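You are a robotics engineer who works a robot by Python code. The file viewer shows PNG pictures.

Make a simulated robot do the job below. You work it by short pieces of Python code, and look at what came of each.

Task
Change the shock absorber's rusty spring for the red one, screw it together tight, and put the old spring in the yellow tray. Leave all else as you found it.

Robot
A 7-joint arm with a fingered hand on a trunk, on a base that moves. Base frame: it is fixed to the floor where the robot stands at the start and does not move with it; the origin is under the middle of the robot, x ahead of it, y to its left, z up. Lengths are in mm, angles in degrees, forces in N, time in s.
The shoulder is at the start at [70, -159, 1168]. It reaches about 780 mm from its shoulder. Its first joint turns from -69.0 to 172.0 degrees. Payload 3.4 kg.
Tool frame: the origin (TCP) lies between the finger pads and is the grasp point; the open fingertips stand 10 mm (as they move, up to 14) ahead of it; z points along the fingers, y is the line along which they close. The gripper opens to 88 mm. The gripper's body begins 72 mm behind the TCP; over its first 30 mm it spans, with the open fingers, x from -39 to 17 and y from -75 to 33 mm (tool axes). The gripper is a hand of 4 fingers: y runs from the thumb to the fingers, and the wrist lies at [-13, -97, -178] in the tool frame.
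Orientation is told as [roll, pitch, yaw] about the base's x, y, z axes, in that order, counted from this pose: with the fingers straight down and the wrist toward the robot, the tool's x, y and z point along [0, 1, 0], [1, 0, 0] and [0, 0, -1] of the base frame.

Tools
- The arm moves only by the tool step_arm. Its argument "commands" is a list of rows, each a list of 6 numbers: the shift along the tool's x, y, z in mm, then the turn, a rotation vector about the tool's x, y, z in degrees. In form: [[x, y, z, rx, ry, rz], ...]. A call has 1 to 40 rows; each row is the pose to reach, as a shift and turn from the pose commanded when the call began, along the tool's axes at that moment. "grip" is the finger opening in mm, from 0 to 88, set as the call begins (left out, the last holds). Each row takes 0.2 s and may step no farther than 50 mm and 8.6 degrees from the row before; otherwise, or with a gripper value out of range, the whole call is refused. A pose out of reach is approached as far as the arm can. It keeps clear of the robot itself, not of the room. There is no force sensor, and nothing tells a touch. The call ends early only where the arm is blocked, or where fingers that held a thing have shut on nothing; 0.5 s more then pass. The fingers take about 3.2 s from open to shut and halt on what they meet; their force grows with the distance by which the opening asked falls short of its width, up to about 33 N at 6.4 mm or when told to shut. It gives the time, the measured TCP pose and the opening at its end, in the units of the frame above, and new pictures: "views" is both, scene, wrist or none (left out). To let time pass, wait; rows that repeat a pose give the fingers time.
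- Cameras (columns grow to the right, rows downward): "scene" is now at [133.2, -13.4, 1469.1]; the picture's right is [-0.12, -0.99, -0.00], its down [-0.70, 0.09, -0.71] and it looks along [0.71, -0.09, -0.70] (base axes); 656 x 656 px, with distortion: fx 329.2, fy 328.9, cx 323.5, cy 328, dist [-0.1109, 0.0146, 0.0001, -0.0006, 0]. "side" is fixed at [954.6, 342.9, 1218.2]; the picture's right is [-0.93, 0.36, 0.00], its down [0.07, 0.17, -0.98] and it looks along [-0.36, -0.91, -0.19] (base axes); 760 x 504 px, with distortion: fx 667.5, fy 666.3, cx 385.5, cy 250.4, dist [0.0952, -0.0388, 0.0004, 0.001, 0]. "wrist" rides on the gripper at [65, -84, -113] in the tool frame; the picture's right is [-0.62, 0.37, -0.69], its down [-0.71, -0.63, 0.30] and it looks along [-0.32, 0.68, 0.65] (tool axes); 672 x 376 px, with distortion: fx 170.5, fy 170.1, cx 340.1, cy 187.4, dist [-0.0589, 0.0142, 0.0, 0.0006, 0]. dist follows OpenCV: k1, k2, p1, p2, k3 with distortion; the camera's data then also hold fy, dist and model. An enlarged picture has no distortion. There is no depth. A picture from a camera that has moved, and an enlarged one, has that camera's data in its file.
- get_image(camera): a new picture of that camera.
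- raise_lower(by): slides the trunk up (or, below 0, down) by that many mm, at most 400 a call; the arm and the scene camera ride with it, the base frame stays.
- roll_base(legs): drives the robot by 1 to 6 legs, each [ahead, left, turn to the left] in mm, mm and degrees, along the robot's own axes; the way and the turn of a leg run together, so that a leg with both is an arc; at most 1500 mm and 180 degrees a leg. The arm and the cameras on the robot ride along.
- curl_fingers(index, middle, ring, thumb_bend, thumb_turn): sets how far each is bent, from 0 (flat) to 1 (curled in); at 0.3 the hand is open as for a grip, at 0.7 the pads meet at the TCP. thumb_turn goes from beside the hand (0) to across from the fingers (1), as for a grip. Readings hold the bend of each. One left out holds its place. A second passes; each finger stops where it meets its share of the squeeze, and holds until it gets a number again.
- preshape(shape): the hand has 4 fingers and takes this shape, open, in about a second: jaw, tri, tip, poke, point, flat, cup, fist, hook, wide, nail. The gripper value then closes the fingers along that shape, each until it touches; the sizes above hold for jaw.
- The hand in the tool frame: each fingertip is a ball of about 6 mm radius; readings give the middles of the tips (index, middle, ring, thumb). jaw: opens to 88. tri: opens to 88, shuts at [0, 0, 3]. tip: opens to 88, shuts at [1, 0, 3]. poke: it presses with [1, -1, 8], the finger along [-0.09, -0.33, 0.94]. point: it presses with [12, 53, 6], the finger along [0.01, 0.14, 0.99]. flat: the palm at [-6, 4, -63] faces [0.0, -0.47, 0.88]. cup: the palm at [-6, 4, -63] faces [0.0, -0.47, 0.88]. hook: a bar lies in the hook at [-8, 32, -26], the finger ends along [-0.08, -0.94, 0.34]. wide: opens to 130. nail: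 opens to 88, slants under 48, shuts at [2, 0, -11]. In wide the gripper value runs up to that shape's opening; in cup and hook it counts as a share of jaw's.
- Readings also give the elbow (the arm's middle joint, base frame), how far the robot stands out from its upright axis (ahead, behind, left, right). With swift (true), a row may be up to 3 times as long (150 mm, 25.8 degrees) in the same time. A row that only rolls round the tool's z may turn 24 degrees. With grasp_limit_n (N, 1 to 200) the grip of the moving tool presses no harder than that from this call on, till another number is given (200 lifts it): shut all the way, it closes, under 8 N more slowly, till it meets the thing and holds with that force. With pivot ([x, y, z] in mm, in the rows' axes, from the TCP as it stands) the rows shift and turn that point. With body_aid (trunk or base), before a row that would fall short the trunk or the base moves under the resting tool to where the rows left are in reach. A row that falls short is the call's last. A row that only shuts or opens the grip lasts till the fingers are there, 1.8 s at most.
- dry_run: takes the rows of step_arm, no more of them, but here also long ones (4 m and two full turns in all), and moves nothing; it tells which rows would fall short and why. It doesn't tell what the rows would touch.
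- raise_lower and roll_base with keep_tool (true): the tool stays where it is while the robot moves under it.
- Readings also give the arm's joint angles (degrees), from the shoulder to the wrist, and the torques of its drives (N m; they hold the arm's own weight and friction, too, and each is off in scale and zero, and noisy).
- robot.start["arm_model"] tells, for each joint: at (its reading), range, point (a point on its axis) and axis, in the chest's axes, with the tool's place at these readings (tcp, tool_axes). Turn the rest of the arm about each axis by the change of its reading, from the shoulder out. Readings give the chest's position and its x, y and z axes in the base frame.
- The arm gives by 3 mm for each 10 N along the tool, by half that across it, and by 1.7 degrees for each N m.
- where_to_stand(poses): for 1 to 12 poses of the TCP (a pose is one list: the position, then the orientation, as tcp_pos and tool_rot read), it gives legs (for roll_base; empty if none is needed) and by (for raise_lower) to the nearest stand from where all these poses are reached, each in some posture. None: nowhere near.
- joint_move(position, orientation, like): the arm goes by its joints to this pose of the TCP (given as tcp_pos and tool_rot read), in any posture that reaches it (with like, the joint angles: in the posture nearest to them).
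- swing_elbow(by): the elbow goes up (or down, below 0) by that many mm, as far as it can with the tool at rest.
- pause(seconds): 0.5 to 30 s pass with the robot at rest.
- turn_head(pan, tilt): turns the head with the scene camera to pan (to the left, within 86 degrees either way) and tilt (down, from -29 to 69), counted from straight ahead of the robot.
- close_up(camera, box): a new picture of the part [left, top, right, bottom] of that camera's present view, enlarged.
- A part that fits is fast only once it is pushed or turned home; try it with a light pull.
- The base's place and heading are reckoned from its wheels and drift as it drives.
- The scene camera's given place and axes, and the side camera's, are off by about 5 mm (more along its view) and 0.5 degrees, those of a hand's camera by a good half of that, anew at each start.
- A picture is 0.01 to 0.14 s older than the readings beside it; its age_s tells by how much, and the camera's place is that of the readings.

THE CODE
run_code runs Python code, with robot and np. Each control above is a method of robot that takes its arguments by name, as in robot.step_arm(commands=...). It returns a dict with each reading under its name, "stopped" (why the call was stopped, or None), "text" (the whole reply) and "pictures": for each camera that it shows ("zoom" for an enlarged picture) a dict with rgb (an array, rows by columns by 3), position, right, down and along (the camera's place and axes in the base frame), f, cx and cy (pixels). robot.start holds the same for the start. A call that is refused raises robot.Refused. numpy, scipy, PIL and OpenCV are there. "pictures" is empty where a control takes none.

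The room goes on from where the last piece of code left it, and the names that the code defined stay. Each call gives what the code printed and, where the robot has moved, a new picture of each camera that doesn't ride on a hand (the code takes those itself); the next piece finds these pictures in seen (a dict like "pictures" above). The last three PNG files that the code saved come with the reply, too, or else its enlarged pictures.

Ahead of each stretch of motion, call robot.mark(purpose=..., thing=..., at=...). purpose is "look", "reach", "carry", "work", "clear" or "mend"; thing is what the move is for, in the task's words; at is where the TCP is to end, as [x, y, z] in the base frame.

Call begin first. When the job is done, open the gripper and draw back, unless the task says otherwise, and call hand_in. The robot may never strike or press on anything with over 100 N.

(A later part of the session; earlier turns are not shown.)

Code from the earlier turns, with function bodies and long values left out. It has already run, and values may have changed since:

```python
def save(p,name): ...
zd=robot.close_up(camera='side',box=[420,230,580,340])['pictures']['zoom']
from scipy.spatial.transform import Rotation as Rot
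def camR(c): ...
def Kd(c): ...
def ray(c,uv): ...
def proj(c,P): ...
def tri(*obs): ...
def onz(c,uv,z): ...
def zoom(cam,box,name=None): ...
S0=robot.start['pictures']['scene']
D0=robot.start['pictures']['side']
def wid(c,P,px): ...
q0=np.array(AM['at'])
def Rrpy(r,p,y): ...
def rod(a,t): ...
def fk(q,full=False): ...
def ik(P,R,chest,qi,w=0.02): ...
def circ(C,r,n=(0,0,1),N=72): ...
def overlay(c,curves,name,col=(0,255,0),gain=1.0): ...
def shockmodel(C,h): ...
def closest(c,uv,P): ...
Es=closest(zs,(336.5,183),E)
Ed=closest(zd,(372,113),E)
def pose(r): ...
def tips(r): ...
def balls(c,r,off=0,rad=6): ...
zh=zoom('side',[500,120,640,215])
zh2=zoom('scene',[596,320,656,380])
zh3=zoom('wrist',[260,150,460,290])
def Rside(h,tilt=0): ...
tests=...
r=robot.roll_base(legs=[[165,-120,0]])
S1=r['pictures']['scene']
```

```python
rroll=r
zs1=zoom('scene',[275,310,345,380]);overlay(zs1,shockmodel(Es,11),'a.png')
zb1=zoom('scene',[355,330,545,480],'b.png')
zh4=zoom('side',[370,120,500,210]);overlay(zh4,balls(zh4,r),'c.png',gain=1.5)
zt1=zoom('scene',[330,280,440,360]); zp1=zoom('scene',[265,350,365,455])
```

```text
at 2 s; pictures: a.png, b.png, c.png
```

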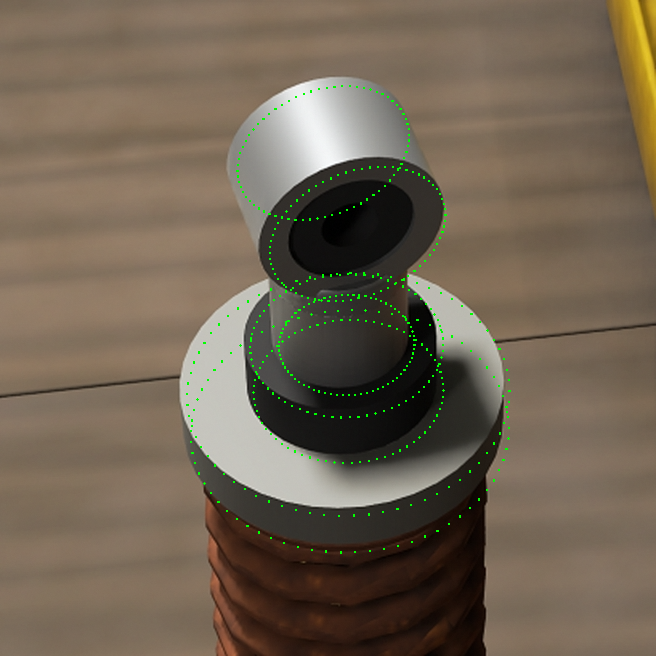

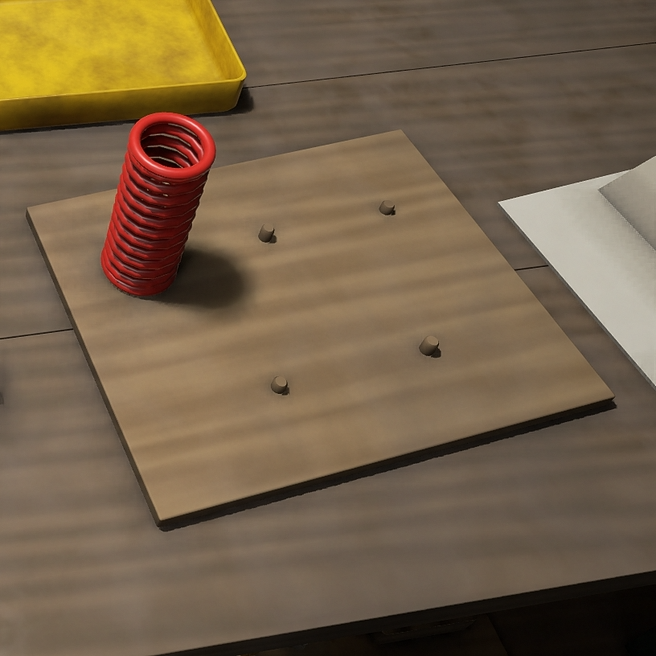

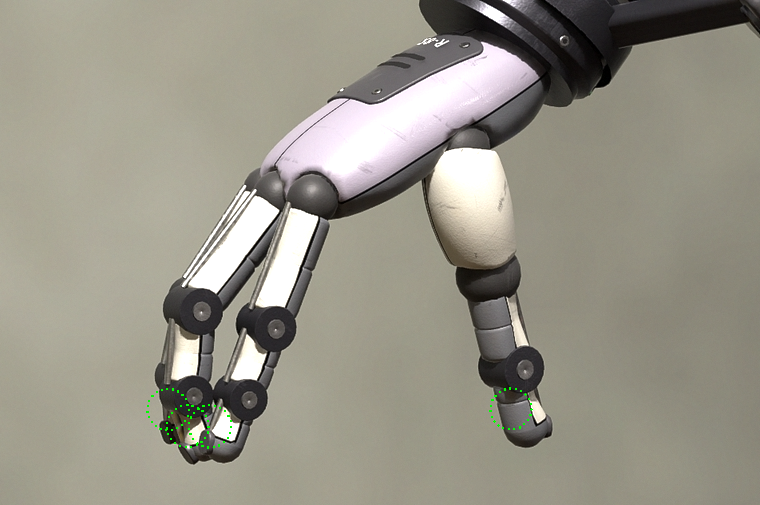

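```python
from scipy.spatial.transform import Slerp
class St: pass
st=St(); st.P,st.R=pose(rroll); st.r=rroll; st.log=[]
def rows_of(ps):
    return [list(map(float,np.r_[st.R.T@(np.array(P,float)-st.P),np.degrees(Rot.from_matrix(st.R.T@R).as_rotvec())])) for P,R in ps]
def brief(r):
    print('t',r['time'],'stop',r['stopped'],'tcp',r['tcp_pos'],'rot',r['tool_rot'],'w',r['width'],'cmd',st.P.round(1))
    print('  tips',np.array(r['fingertips']).tolist(),'bend',r['bend'])
    print('  q',r['joint angles'],'tau',r['joint torques'],'chest',r['chest position'])
def send(ps,**kw):
    r=robot.step_arm(commands=rows_of(ps),**kw)
    if r['stopped']: st.P,st.R=pose(r); print(r['text'])
    else: st.P,st.R=np.array(ps[-1][0],float),ps[-1][1]
    st.r=r; st.log.append((st.P.copy(),st.R.copy(),r)); brief(r); return r
def path(wps,v=40,w=7.5,blend=25,ease=2):
    """flowing path through waypoints (P,R); v mm and w degrees a row at most"""
    W=[(st.P,st.R)]+[(np.array(P,float),R) for P,R in wps]
    cost=[max(np.linalg.norm(b[0]-a[0])/v,np.degrees(Rot.from_matrix(a[1].T@b[1]).magnitude())/w,1e-3) for a,b in zip(W,W[1:])]
    s=np.r_[0,np.cumsum(cost)];Ps=np.array([p for p,_ in W]);sl=Slerp(s,Rot.from_matrix(np.array([R for _,R in W])))
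    lin=lambda u:np.array([np.interp(u,s,Ps[:,k]) for k in range(3)])
    def pos(u):
        for i in range(1,len(W)-1):
            h=min(blend/v,cost[i-1]/2,cost[i]/2)
            if abs(u-s[i])<h:
                t=(u-s[i]+h)/(2*h);return (1-t)**2*lin(s[i]-h)+2*t*(1-t)*Ps[i]+t*t*lin(s[i]+h)
        return lin(u)
    n=1
    while True:
        sp=np.array([min(1,(i+1)/(ease+1),(n-i)/(ease+1)) for i in range(n)])
        if sp.sum()>=s[-1]: break
        n+=1
    us=np.minimum(np.cumsum(sp)/sp.sum()*s[-1],s[-1])
    return [(pos(u),sl(u).as_matrix()) for u in us]
def go(wps,v=40,w=7.5,blend=25,ease=2,**kw): return send(path(wps,v,w,blend,ease),**kw)
def dry(ps): print(robot.dry_run(commands=rows_of(ps))['text'])
def Y(y): return Rrpy(0,0,y)
ps=path([([625,-260,1162],Y(9)),([654,-159,1155],Y(11))])
dry(ps)
robot.mark(purpose='reach',thing="shock absorber's top eye",at=[654,-159,1112])
r=robot.preshape(shape='tri');brief(r)
r=send(ps,grip=44)
za=zoom('side',[420,150,580,330]);overlay(za,balls(za,r),'a.png',gain=1.3)
zb_=zoom('scene',[265,270,365,370]);overlay(zb_,balls(zb_,r),'b.png',gain=1.3)
zc_=zoom('wrist',[230,120,410,290]);overlay(zc_,balls(zc_,r)+shockmodel([654,-159,1110],11),'c.png',gain=1.2)
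```

```text
every row is in reach
fingertips at the last pose, as now bent (base frame): [[701.0, -145.0, 1152.0], [705.0, -159.0, 1152.0], [707.0, -173.0, 1155.0], [605.0, -169.0, 1154.0]]
t 3.1 stop None tcp [490.0, -640.3, 1107.3] rot [0.2, -0.1, -0.1] w 86.3 cmd [ 489.6 -640.  1107.6]
  tips [[7.0, 48.5, 1.8], [-7.4, 49.9, 3.3], [-20.5, -5.5, -41.9], [-0.2, -49.4, 0.7]] bend [0.31, 0.3, 0.91, 0.3, 0.97]
  q [138.9, 112.0, 82.5, 97.3, -94.0, -94.0, -14.5] tau [1.54, -7.54, 4.84, 1.06, -0.02, 0.34, -0.11] chest [162.3, -124.4, 1166.3]
t 7.5 stop None tcp [654.5, -159.9, 1153.0] rot [-0.1, 0.2, 11.0] w 44.2 cmd [ 654. -159. 1155.]
  tips [[6.9, 28.1, 2.8], [-7.3, 27.9, 3.0], [-20.8, -6.0, -46.8], [0.0, -29.2, 2.4]] bend [0.5, 0.5, 0.95, 0.5, 1.0]
  q [129.3, 40.7, 75.0, 109.0, -89.7, -71.0, 58.7] tau [9.69, 0.01, 5.5, -3.18, -0.44, 0.22, -0.05] chest [163.5, -124.7, 1166.6]
at 8 s; pictures: scene, side, a.png, b.png, c.png
```

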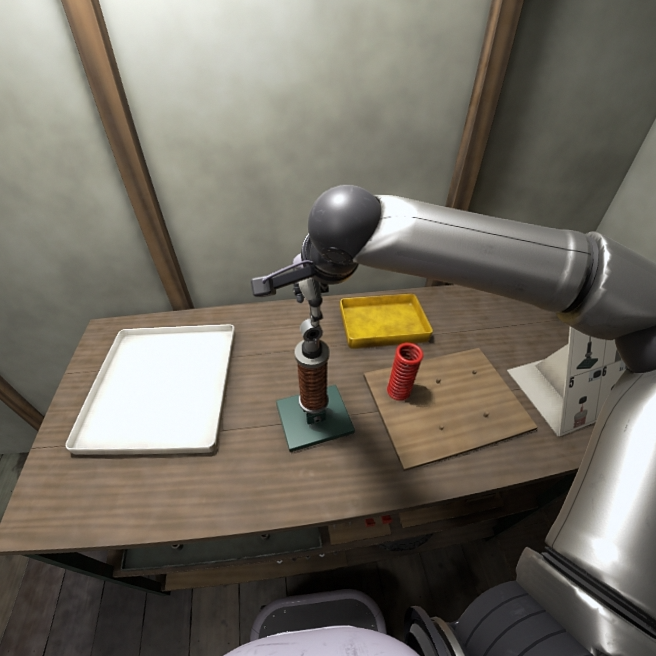

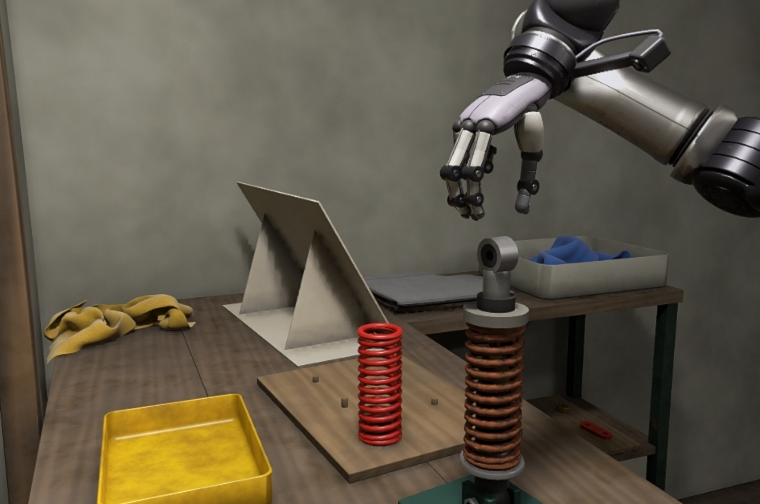

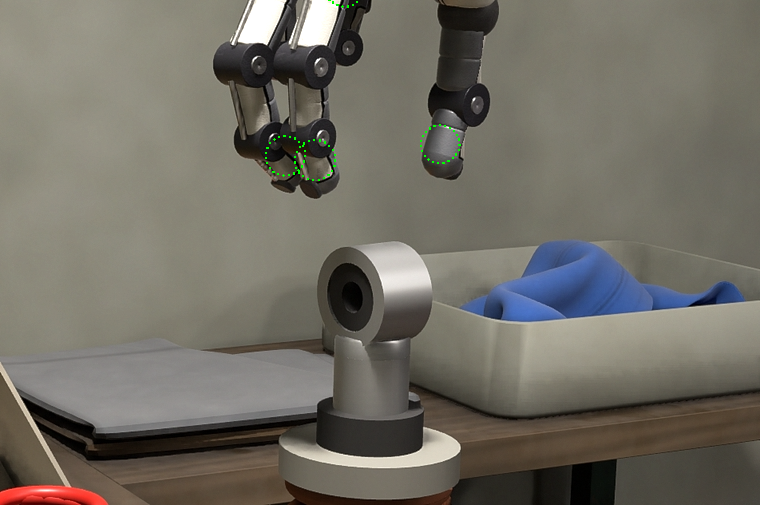

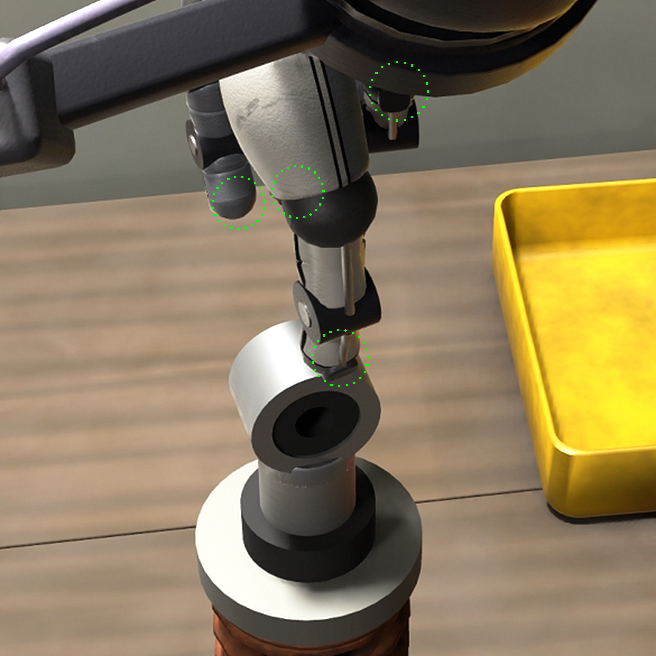

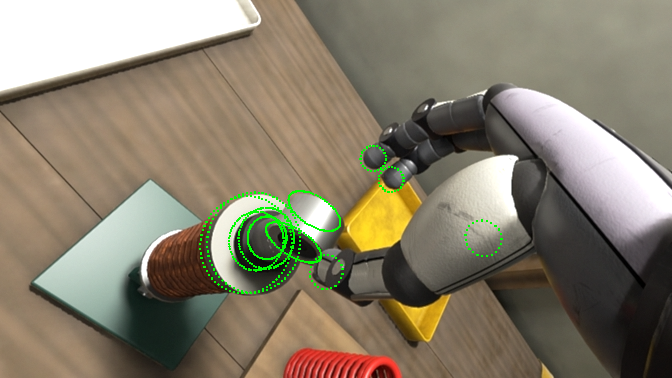

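```python
r=st.r
za=zoom('side',[440,185,560,275]);overlay(za,balls(za,r,np.array([-0.5,0.2,-5]))+shockmodel(Ed,11),'a.png',gain=1.4)
zb_=zoom('scene',[283,288,338,343]);overlay(zb_,balls(zb_,r,np.array([1.3,1.1,1.3])),'b.png',gain=1.4)
zc_=zoom('wrist',[250,175,370,265]);overlay(zc_,balls(zc_,r)+shockmodel([652.6,-160.4,1110.6],11),'c.png',gain=1.2)
```

```text
at 8 s; pictures: a.png, b.png, c.png
```

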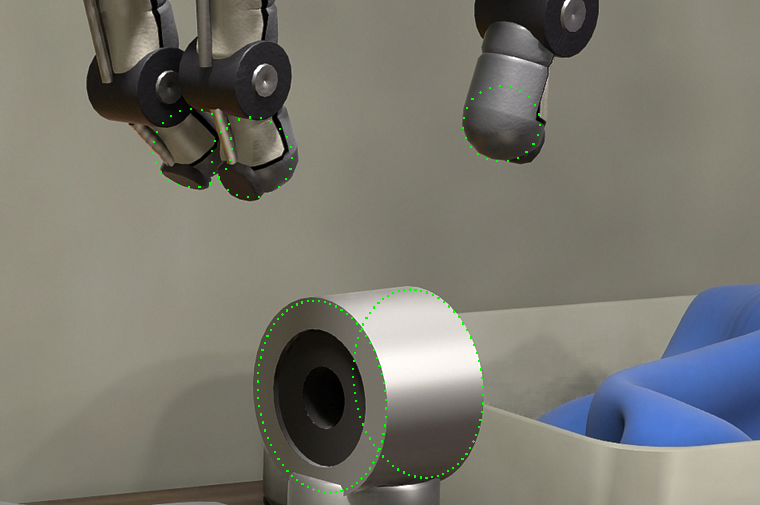

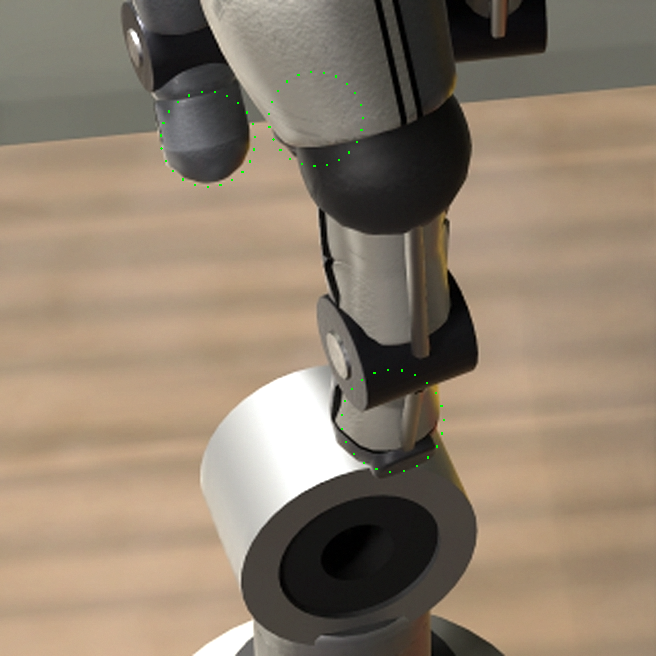

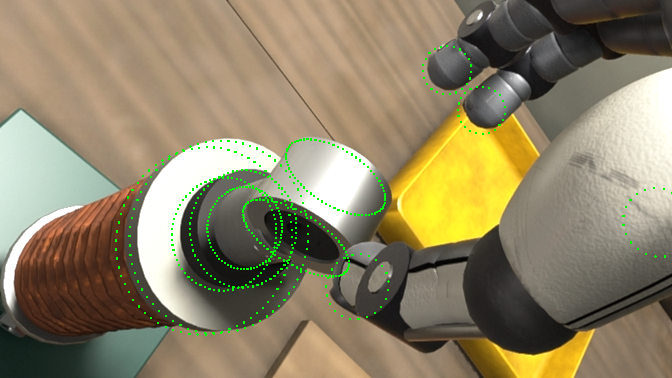

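```python
OFF={'side':np.array([0.8,-0.3,4.8]),'scene':np.array([-1.3,-1.2,-1.3]),'wrist':np.zeros(3)}
def fix(c,cam):
    c=dict(c);c['position']=np.array(c['position'])+OFF[cam];return c
def Z(cam,box,name=None): return fix(zoom(cam,box,name),cam)
E,e=tri((fix(zs1,'scene'),(335.5,187)),(fix(zd,'side'),(372,113)));print(E,e)
print('seat top',tri((fix(zs1,'scene'),(341.5,388)),(fix(zd,'side'),(363.3,359))))
bias=np.array(st.r['tcp_pos'])-st.P
def eyepose(y,dz=0): 
    R=Y(y);return (E+[0,0,dz]-R@np.array([0,-0.5,3])-bias,R)
dry([eyepose(y) for y in range(11,160,20)])
dry([eyepose(y) for y in range(11,-130,-20)])
robot.mark(purpose='reach',thing="shock absorber's top eye",at=[653,-160,1113.5])
r=go([eyepose(11)],v=18)
r=send([eyepose(11)],grip=0)
def views(name='',box_side=[430,190,570,330],box_scene=[275,300,345,370],box_wrist=[250,150,390,270],gain=1.4,curves=[]):
    out=[]
    for cam,b,n in (('side',box_side,'a.png'),('scene',box_scene,'b.png'),('wrist',box_wrist,'c.png')):
        if b is None: out.append(None);continue
        z=Z(cam,b);overlay(z,curves,n,gain=gain if cam!='wrist' else 1.1);out.append(z)
    return out
V=views()
```

```text
[ 652.4  -160.48 1110.35] [0.49, 0.49]
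seat top (array([ 652.29, -160.29, 1061.06]), [0.02, 0.02])
every row is in reach
fingertips at the last pose, as now bent (base frame): [[623.0, -153.0, 1112.0], [630.0, -140.0, 1112.0], [667.0, -145.0, 1162.0], [677.0, -174.0, 1113.0]]
every row is in reach
fingertips at the last pose, as now bent (base frame): [[639.0, -187.0, 1112.0], [628.0, -178.0, 1112.0], [639.0, -143.0, 1162.0], [670.0, -138.0, 1113.0]]
t 9.0 stop None tcp [651.1, -160.4, 1116.1] rot [-0.1, 0.2, 11.0] w 44.2 cmd [ 652.4 -159.5 1115.4]
  tips [[6.9, 28.1, 2.8], [-7.3, 27.9, 3.0], [-20.8, -6.0, -46.8], [0.0, -29.2, 2.4]] bend [0.5, 0.5, 0.95, 0.5, 1.0]
  q [127.4, 41.6, 71.5, 113.3, -94.4, -67.4, 63.1] tau [9.09, 0.84, 5.29, -2.13, -0.54, 0.26, -0.07] chest [163.5, -124.8, 1166.6]
t 12.1 stop None tcp [652.6, -160.6, 1113.6] rot [0.0, 0.0, 11.1] w 11.9 cmd [ 652.4 -159.5 1115.4]
  tips [[5.0, 11.3, 2.5], [-8.6, 12.3, 1.5], [-21.3, -5.2, -54.2], [-0.6, -11.4, 1.3]] bend [0.66, 0.66, 1.0, 0.63, 1.0]
  q [126.3, 42.2, 72.8, 113.8, -95.4, -68.0, 63.0] tau [12.11, 2.31, 8.16, -3.84, -1.01, -0.03, -0.1] chest [165.2, -122.8, 1168.2]
at 12 s; pictures: scene, side, a.png, b.png, c.png
```

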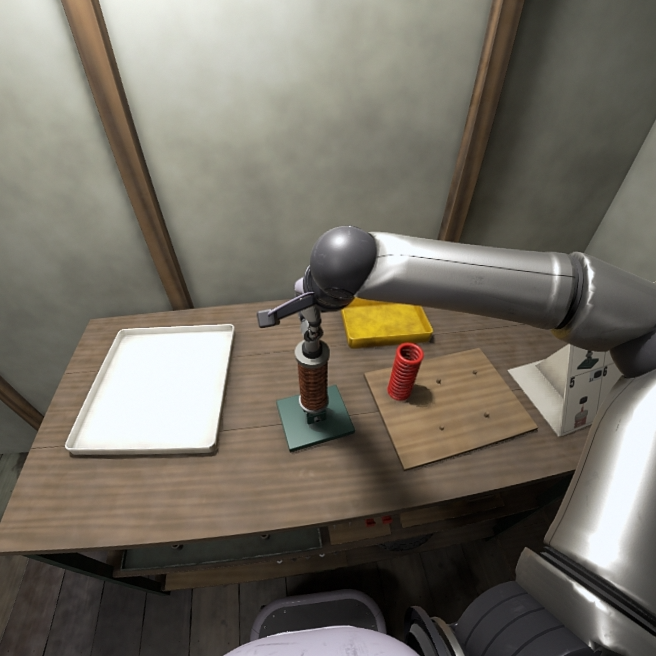

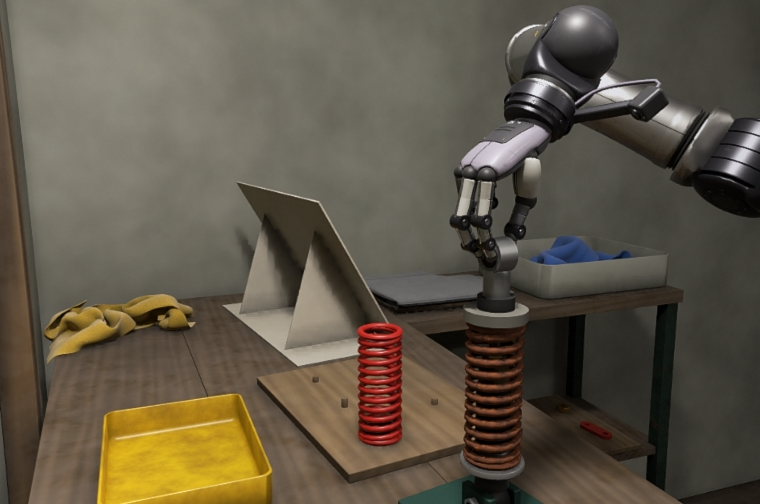

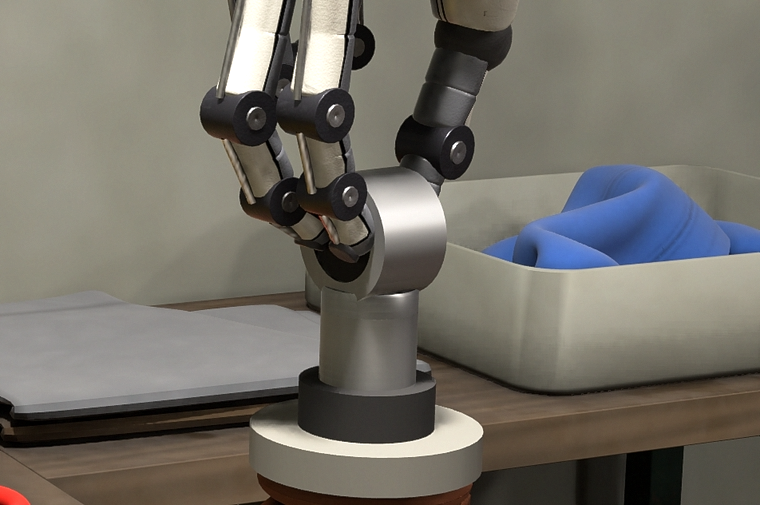

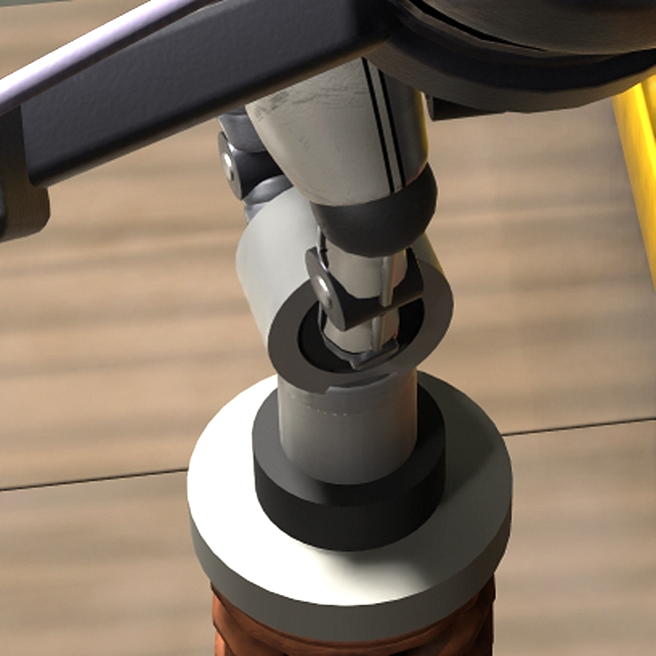

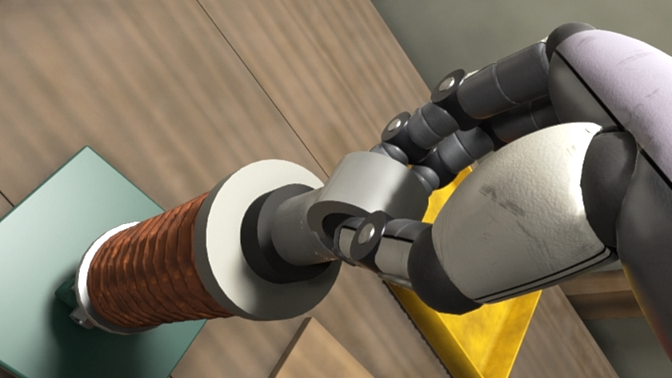

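```python
print([ (v['position'],v['along']) for v in V])
OFF['side']=OFF['side']-bias;OFF['scene']=OFF['scene']-bias;E=E-bias;bias0=bias.copy();bias=np.zeros(3)
robot.mark(purpose='work',thing="unscrew the shock absorber's top eye",at=[652,-160,1116])
r=go([eyepose(66,0.25),eyepose(121,0.5)],w=10,ease=3)
V1=views(curves=[circ(E-[0,0,37],16.8),circ(E-[0,0,49],28.5)])
```

```text
[(array([ 955.4,  342.6, 1223. ]), array([-0.36, -0.91, -0.19])), (array([ 297.2, -135.1, 1467.1]), array([ 0.71, -0.09, -0.7 ])), (array([ 557.3, -112.4, 1226.9]), array([ 0.73, -0.19, -0.65]))]
t 15.4 stop None tcp [650.6, -159.1, 1114.8] rot [0.1, -0.7, 120.9] w 9.3 cmd [ 651.6 -159.1 1115.9]
  tips [[11.3, 10.6, 3.2], [-8.1, 10.7, 2.1], [-20.8, -3.4, -54.8], [-2.3, -13.0, 2.1]] bend [0.65, 0.67, 1.0, 0.63, 1.0]
  q [102.8, 31.7, 93.2, 72.0, -45.8, -93.8, -73.9] tau [16.03, -0.22, 8.16, -1.96, 0.83, 0.97, -0.28] chest [164.2, -124.5, 1167.0]
at 15 s; pictures: scene, side, a.png, b.png, c.png
```

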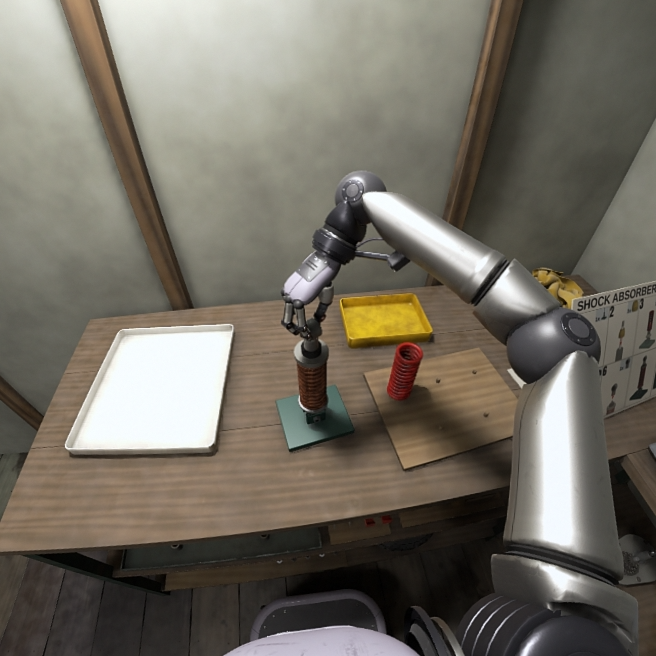

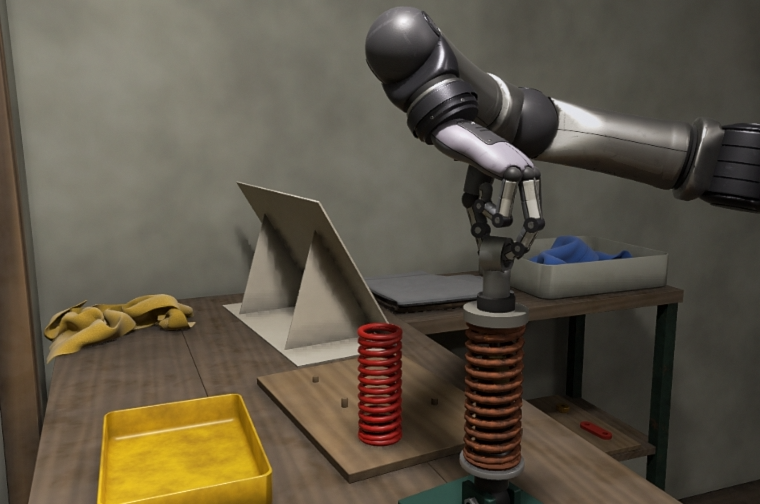

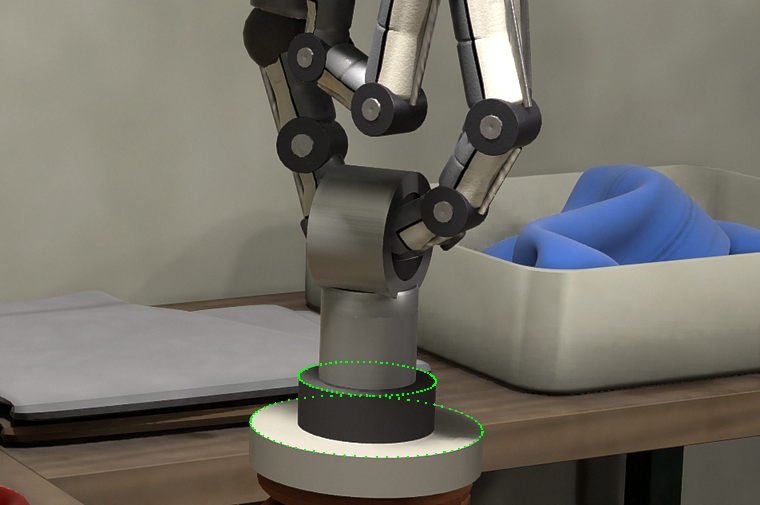

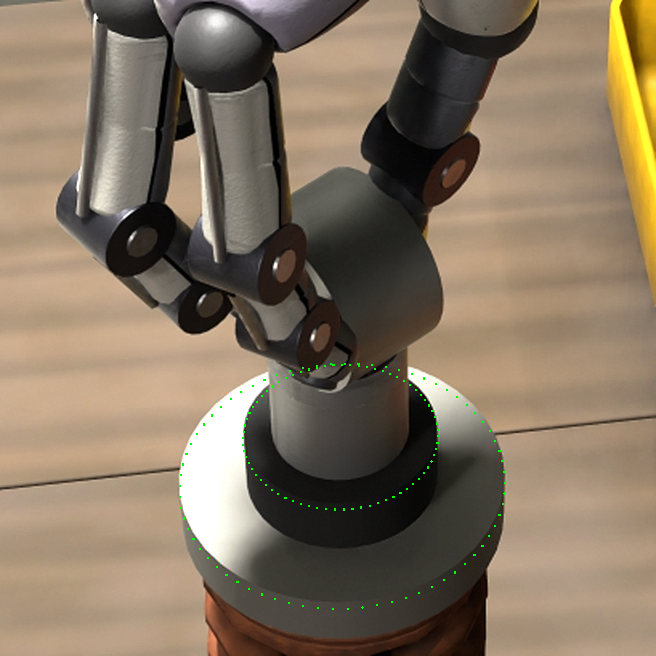

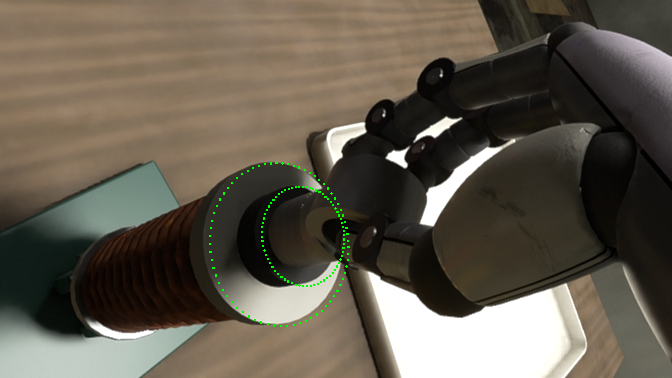

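```python
from scipy.ndimage import gaussian_filter,map_coordinates
from scipy.optimize import minimize
def grads(c,s=1.2):
    g=np.sqrt(np.asarray(c['rgb'],float)+4)
    return [(gaussian_filter(g[...,k],s,order=(0,1)),gaussian_filter(g[...,k],s,order=(1,0))) for k in range(3)]
def score(c,G,curves,cap=0.25):
    tot=0;n=0
    for cv in curves:
        uv=proj(c,cv);t=np.gradient(uv,axis=0);t/=np.linalg.norm(t,axis=1)[:,None]+1e-9
        m=0
        for gx,gy in G:
            m=m+(map_coordinates(gx,uv.T[::-1],order=1)*t[:,1]-map_coordinates(gy,uv.T[::-1],order=1)*t[:,0])**2
        tot+=np.tanh(np.sqrt(m/3)/cap).sum();n+=len(uv)
    return tot/n
def cyl(c,C,n,r,h,N=90,sides=True):
    """visible edges of a cylinder with centre C, axis n, length h"""
    C=np.array(C,float);n=np.array(n,float)/np.linalg.norm(n);o=np.array(c['position']);out=[]
    for s in (1,-1):
        Cc=C+s*n*h/2;v=o-Cc;vp=v-n*(v@n);d=np.linalg.norm(vp);a=vp/d;b=np.cross(n,a);ph=np.arccos(min(1,r/d))
        t=np.linspace(-np.pi,np.pi,N) if s*(v@n)>0 else np.linspace(-ph,ph,N//2)
        out.append(Cc+r*(np.outer(np.cos(t),a)+np.outer(np.sin(t),b)))
    if sides:
        for s in (1,-1): out.append(C+r*(np.cos(ph)*a+s*np.sin(ph)*b)+np.outer(np.linspace(-h/2,h/2,max(4,int(N*h/(6.3*r)))),n))
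    return out
def hd(h): return np.array([np.cos(np.radians(h)),np.sin(np.radians(h)),0])
UP=np.array([0,0,1.])
def fitm(cs,model,x0,steps,sig=(4,2,1.1)):
    x=np.array(x0,float)
    for s in sig:
        Gs=[grads(c,s) for c in cs]
        f=lambda x:-np.mean([score(c,G,model(c,x),0.3/s) for c,G in zip(cs,Gs)])
        res=minimize(f,x,method='Nelder-Mead',options=dict(initial_simplex=np.vstack([x,x+np.diag(np.array(steps)*s/4)]),xatol=0.01,fatol=1e-5,maxfev=600));x=res.x
    return x,-res.fun
zdf=fix(zd,'side')
rt=camR(zdf)[0]
m0=lambda c,x:cyl(c,E+x[1]*UP+x[2]*rt,hd(x[0]),x[3],x[4])
x,s=fitm([zdf],m0,[11,0,0,15.3,20],[4,1,1,.5,.5]);print('start',x,s);xe0=x
def eyefit(h,dz,name='a.png'):
    c=Z('side',[450,215,550,305])
    m=lambda c,x:cyl(c,E+(x[1]+xe0[1])*UP+(x[2]+xe0[2])*rt,hd(x[0]),xe0[3],xe0[4])
    best=max((fitm([c],m,[h+d,dz,0],[4,1,1]) for d in (-10,0,10)),key=lambda a:a[1])
    overlay(c,m(c,best[0]),name,gain=1.5);print('eye heading, rise, sideways',best[0],round(best[1],2));return best[0]
eyefit(121,0.7)
```

```text
start [11.98 -0.34 -0.1  15.63 20.13] 0.7766192932236711
eye heading, rise, sideways [124.19   0.63   0.1 ] 0.65
at 15 s; pictures: a.png
```

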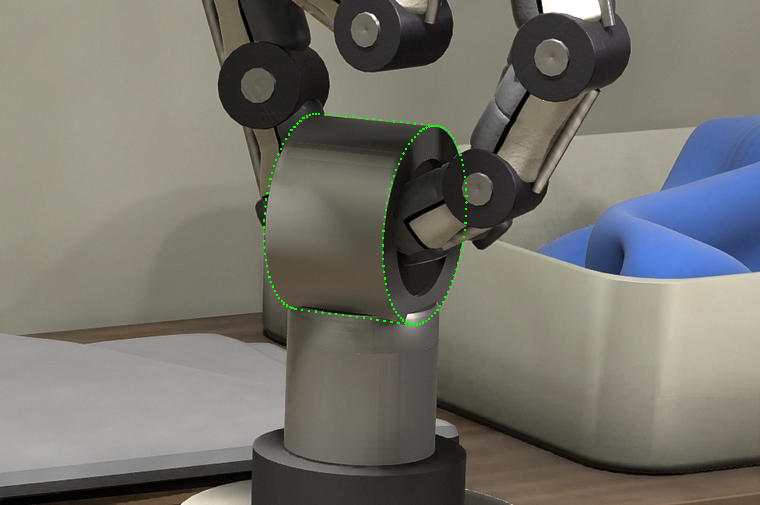

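```python
def arc(y0,y1,z0,z1,w,ease=2):
    n=1
    while True:
        sp=np.array([min(1,(i+1)/(ease+1),(n-i)/(ease+1)) for i in range(n)])
        if sp.sum()*w>=abs(y1-y0): break
        n+=1
    return [eyepose(y0+(y1-y0)*u,z0+(z1-z0)*u) for u in np.cumsum(sp)/sp.sum()]
def unscrew(ycur,zcur,h,dz,yend=124,pull=1.5):
    robot.mark(purpose='work',thing="unscrew the shock absorber's top eye",at=[float(v) for v in eyepose(yend,dz+1)[0].round()])
    r=send([(st.P,st.R)]+arc(ycur,h-180,zcur,dz-0.8,20),grip=47)
    if r['stopped']: return
    r=send([(st.P,st.R)],grip=0)
    if r['stopped']: return
    ze=dz-0.8+2.0*(yend-h+180)/360+pull
    r=send(arc(h-180,yend,dz-0.8,ze,15))
    return ze
ze=unscrew(121,0.5,123.5,0.63)
x=eyefit(124,1.7)
V=views(box_side=None)
```

```text
t 20.4 stop None tcp [651.4, -161.3, 1113.8] rot [0.1, -0.1, -56.4] w 46.6 cmd [ 652.2 -160.  1115.2]
  tips [[8.1, 29.0, 3.9], [-7.7, 28.7, 3.2], [-21.0, -5.9, -47.2], [0.5, -29.8, 2.4]] bend [0.49, 0.49, 0.95, 0.47, 1.0]
  q [131.2, 17.3, 64.2, 96.6, -82.6, -97.8, 123.5] tau [10.78, 2.96, 4.26, -3.0, -0.57, -0.18, -0.08] chest [163.9, -123.7, 1166.7]
t 22.7 stop None tcp [653.8, -161.7, 1111.9] rot [0.0, -0.6, -56.4] w 9.2 cmd [ 652.2 -160.  1115.2]
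  tips [[5.4, 11.5, 4.2], [-8.9, 10.8, 3.2], [-20.8, -5.7, -50.9], [0.0, -11.2, 1.8]] bend [0.65, 0.66, 0.99, 0.65, 1.0]
  q [131.3, 17.2, 64.0, 96.9, -83.0, -97.8, 123.8] tau [12.65, 2.09, 6.24, -3.4, -0.49, -0.13, -0.03] chest [163.2, -124.4, 1167.4]
t 26.4 stop None tcp [652.5, -162.2, 1114.1] rot [0.1, -0.8, 124.2] w 8.1 cmd [ 651.6 -159.2 1117.7]
  tips [[7.4, 11.0, 4.4], [-8.9, 10.8, 3.2], [-21.2, -3.2, -56.2], [-1.0, -11.1, 1.8]] bend [0.65, 0.65, 1.0, 0.65, 1.0]
  q [103.2, 30.6, 91.9, 70.3, -44.5, -95.5, -77.5] tau [16.57, -0.02, 8.34, -1.52, 1.04, 0.66, -0.15] chest [164.2, -124.4, 1167.6]
eye heading, rise, sideways [124.34   1.13   0.08] 0.66
at 26 s; pictures: scene, side, a.png, b.png, c.png
```

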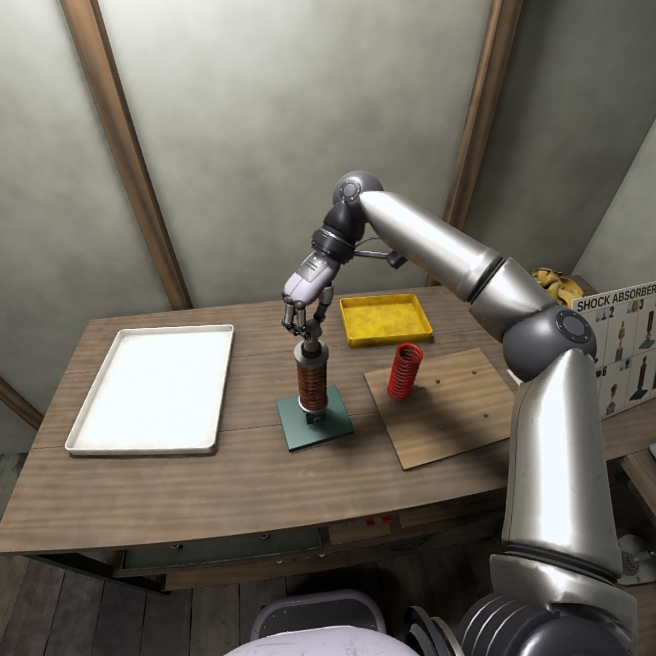

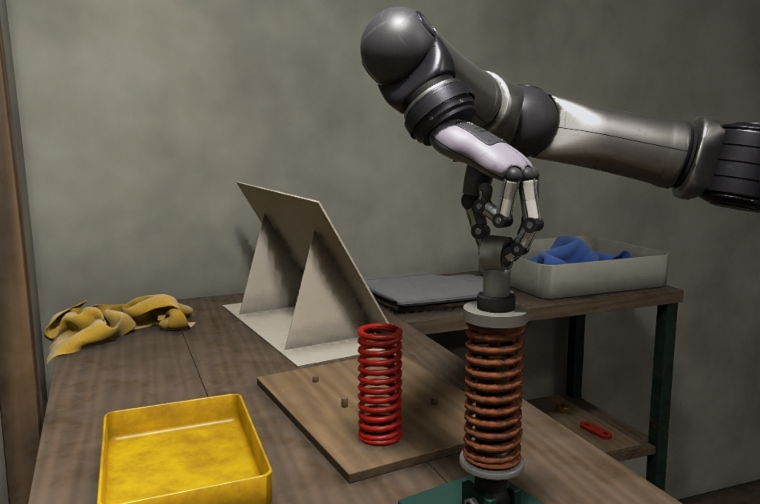

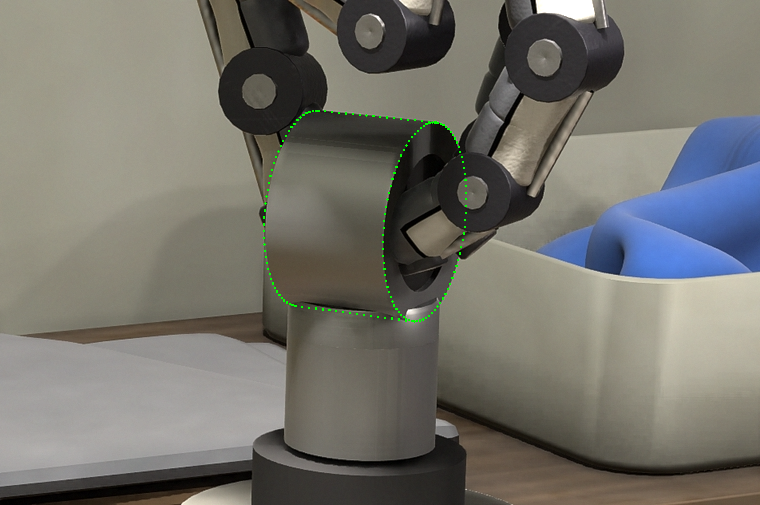

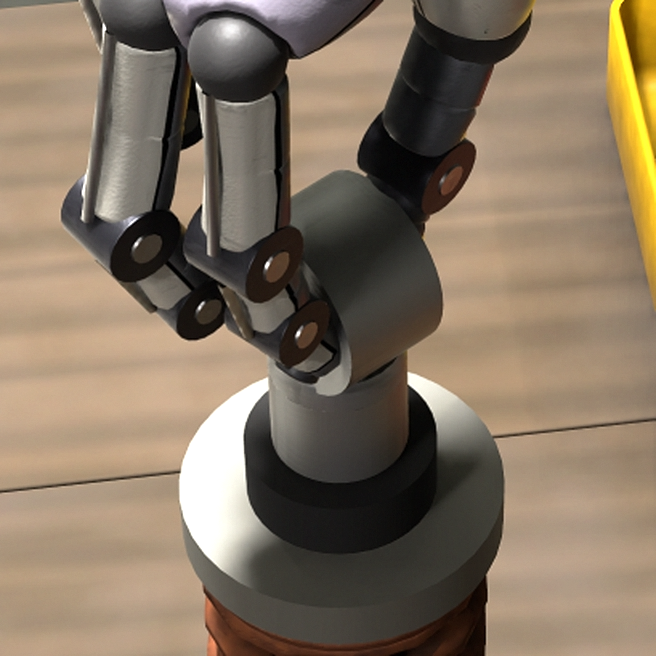

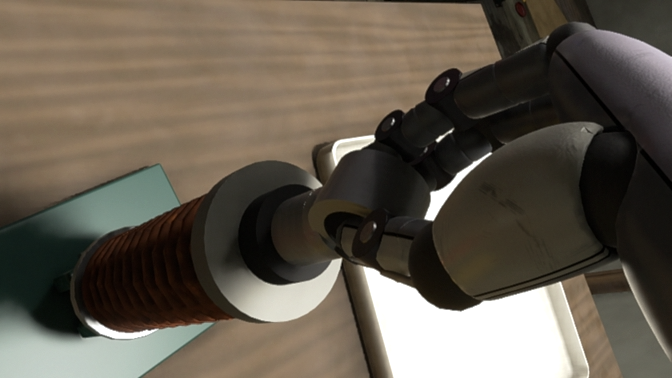

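```python
ze=unscrew(124,ze,124,1.15)
x=eyefit(124,2)
```

```text
t 30.4 stop None tcp [651.5, -161.8, 1115.5] rot [-0.2, 0.0, -55.8] w 46.6 cmd [ 652.2 -160.  1115.7]
  tips [[6.5, 28.3, 3.8], [-6.7, 29.4, 4.3], [-21.5, -6.5, -46.9], [-0.5, -30.2, 1.5]] bend [0.49, 0.48, 0.95, 0.49, 1.0]
  q [132.8, 16.8, 62.4, 96.7, -81.2, -96.1, 122.6] tau [10.7, 2.13, 4.14, -3.6, -0.38, -0.27, -0.05] chest [164.4, -123.2, 1167.4]
t 33.7 stop None tcp [653.3, -160.7, 1114.3] rot [-0.3, -0.3, -55.8] w 10.4 cmd [ 652.2 -160.  1115.7]
  tips [[8.2, 11.9, 3.4], [-9.0, 12.3, 1.9], [-21.2, -4.1, -55.9], [0.2, -11.0, 2.1]] bend [0.65, 0.65, 1.0, 0.65, 1.0]
  q [133.0, 16.8, 62.2, 97.1, -81.3, -96.1, 122.8] tau [14.7, 4.25, 5.88, -5.05, -1.22, -0.73, -0.09] chest [163.8, -123.7, 1168.3]
t 37.1 stop None tcp [650.4, -163.3, 1115.7] rot [0.1, -0.7, 123.8] w 10.5 cmd [ 651.6 -159.2 1118.2]
  tips [[5.6, 12.9, 3.5], [-10.8, 11.1, 2.8], [-20.5, -3.3, -56.6], [-1.9, -11.8, 2.3]] bend [0.65, 0.66, 1.0, 0.64, 1.0]
  q [104.6, 30.7, 90.1, 70.5, -43.3, -94.7, -77.6] tau [19.11, 0.06, 9.48, -2.25, 1.14, 1.24, -0.24] chest [163.2, -125.4, 1166.7]
eye heading, rise, sideways [118.74   1.99   0.09] 0.66
at 37 s; pictures: scene, side, a.png
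```

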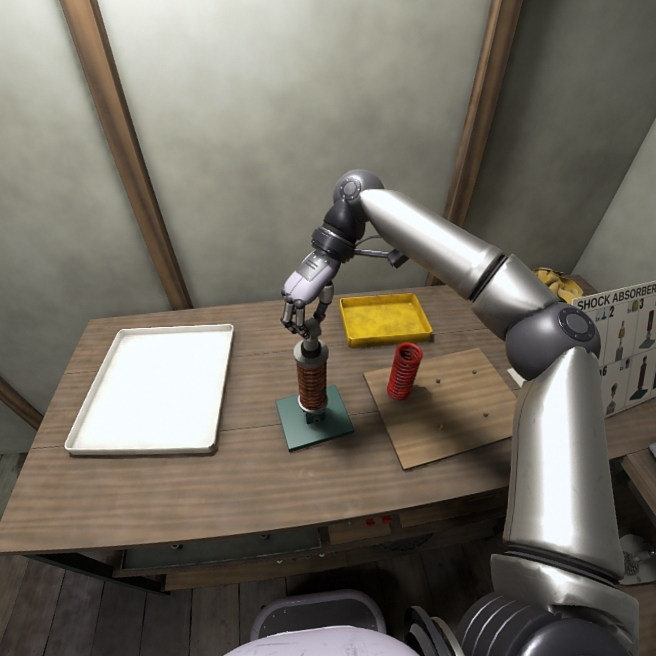

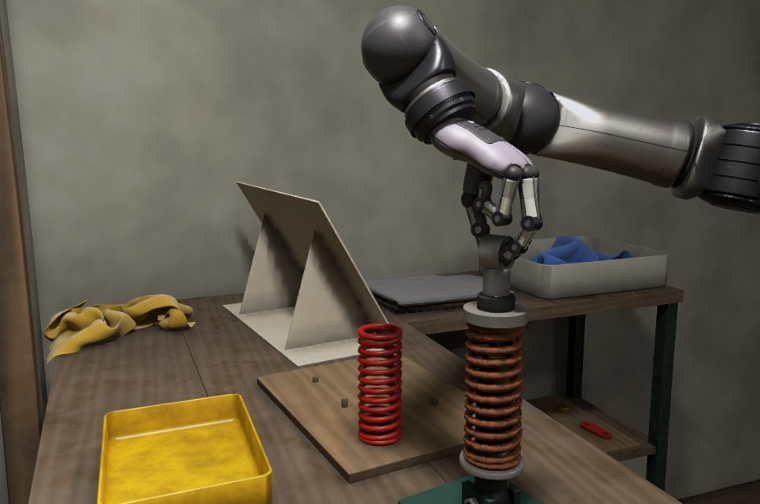

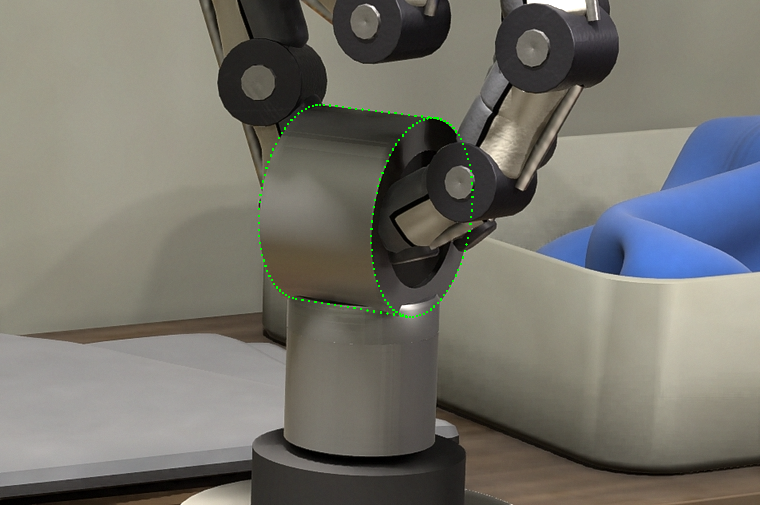

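```python
bias=np.array([-0.7,0.5,0])
def unscrew(ycur,zcur,h,dz,yend=124,pull=1.2):
    robot.mark(purpose='work',thing="unscrew the shock absorber's top eye",at=[float(v) for v in eyepose(yend,dz+1)[0].round()])
    r=send([(st.P,st.R)]+arc(ycur,h-180,zcur,dz-1.0,20),grip=47)
    if r['stopped']: return
    r=send([(st.P,st.R)],grip=0)
    if r['stopped']: return
    ze=dz-1.0+1.5*(yend-h+180)/360+pull
    r=send(arc(h-180,yend,dz-1.0,ze,15))
    return ze
ze=unscrew(124,ze,118.5,2.0)
x=eyefit(124,2.8)
```

```text
t 42.0 stop None tcp [652.6, -161.6, 1115.5] rot [-0.2, -0.1, -61.4] w 46.7 cmd [ 652.8 -160.5 1116.4]
  tips [[6.8, 28.7, 2.8], [-6.7, 29.0, 2.5], [-20.4, -6.2, -46.7], [-0.4, -30.2, 2.3]] bend [0.49, 0.49, 0.95, 0.49, 1.0]
  q [133.8, 14.2, 60.3, 93.8, -77.6, -97.1, 125.8] tau [10.24, 3.3, 3.84, -2.95, -0.56, -0.19, -0.06] chest [163.4, -123.7, 1167.0]
t 44.5 stop None tcp [651.6, -162.8, 1113.7] rot [-0.1, -0.5, -61.5] w 9.5 cmd [ 652.8 -160.5 1116.4]
  tips [[8.9, 9.8, 3.2], [-5.8, 11.6, 1.5], [-20.5, -7.0, -52.5], [0.1, -10.4, 1.9]] bend [0.66, 0.66, 0.99, 0.65, 1.0]
  q [133.8, 14.1, 60.1, 94.1, -77.9, -97.1, 126.2] tau [12.88, 3.05, 5.89, -4.29, -0.86, 0.09, -0.02] chest [163.6, -124.1, 1167.0]
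t 48.1 stop None tcp [653.2, -159.4, 1114.6] rot [-0.1, -0.4, 124.0] w 7.8 cmd [ 652.3 -159.7 1118.3]
  tips [[7.5, 10.8, 4.1], [-5.1, 10.0, 2.6], [-22.6, -4.1, -55.8], [2.8, -12.2, 1.9]] bend [0.65, 0.66, 1.0, 0.64, 1.0]
  q [105.0, 30.3, 89.4, 69.7, -42.9, -94.7, -78.4] tau [16.13, 1.76, 6.99, -2.12, 0.42, -0.31, -0.11] chest [163.2, -124.0, 1165.0]
eye heading, rise, sideways [119.31   2.8    0.14] 0.69
at 48 s; pictures: scene, side, a.png
```

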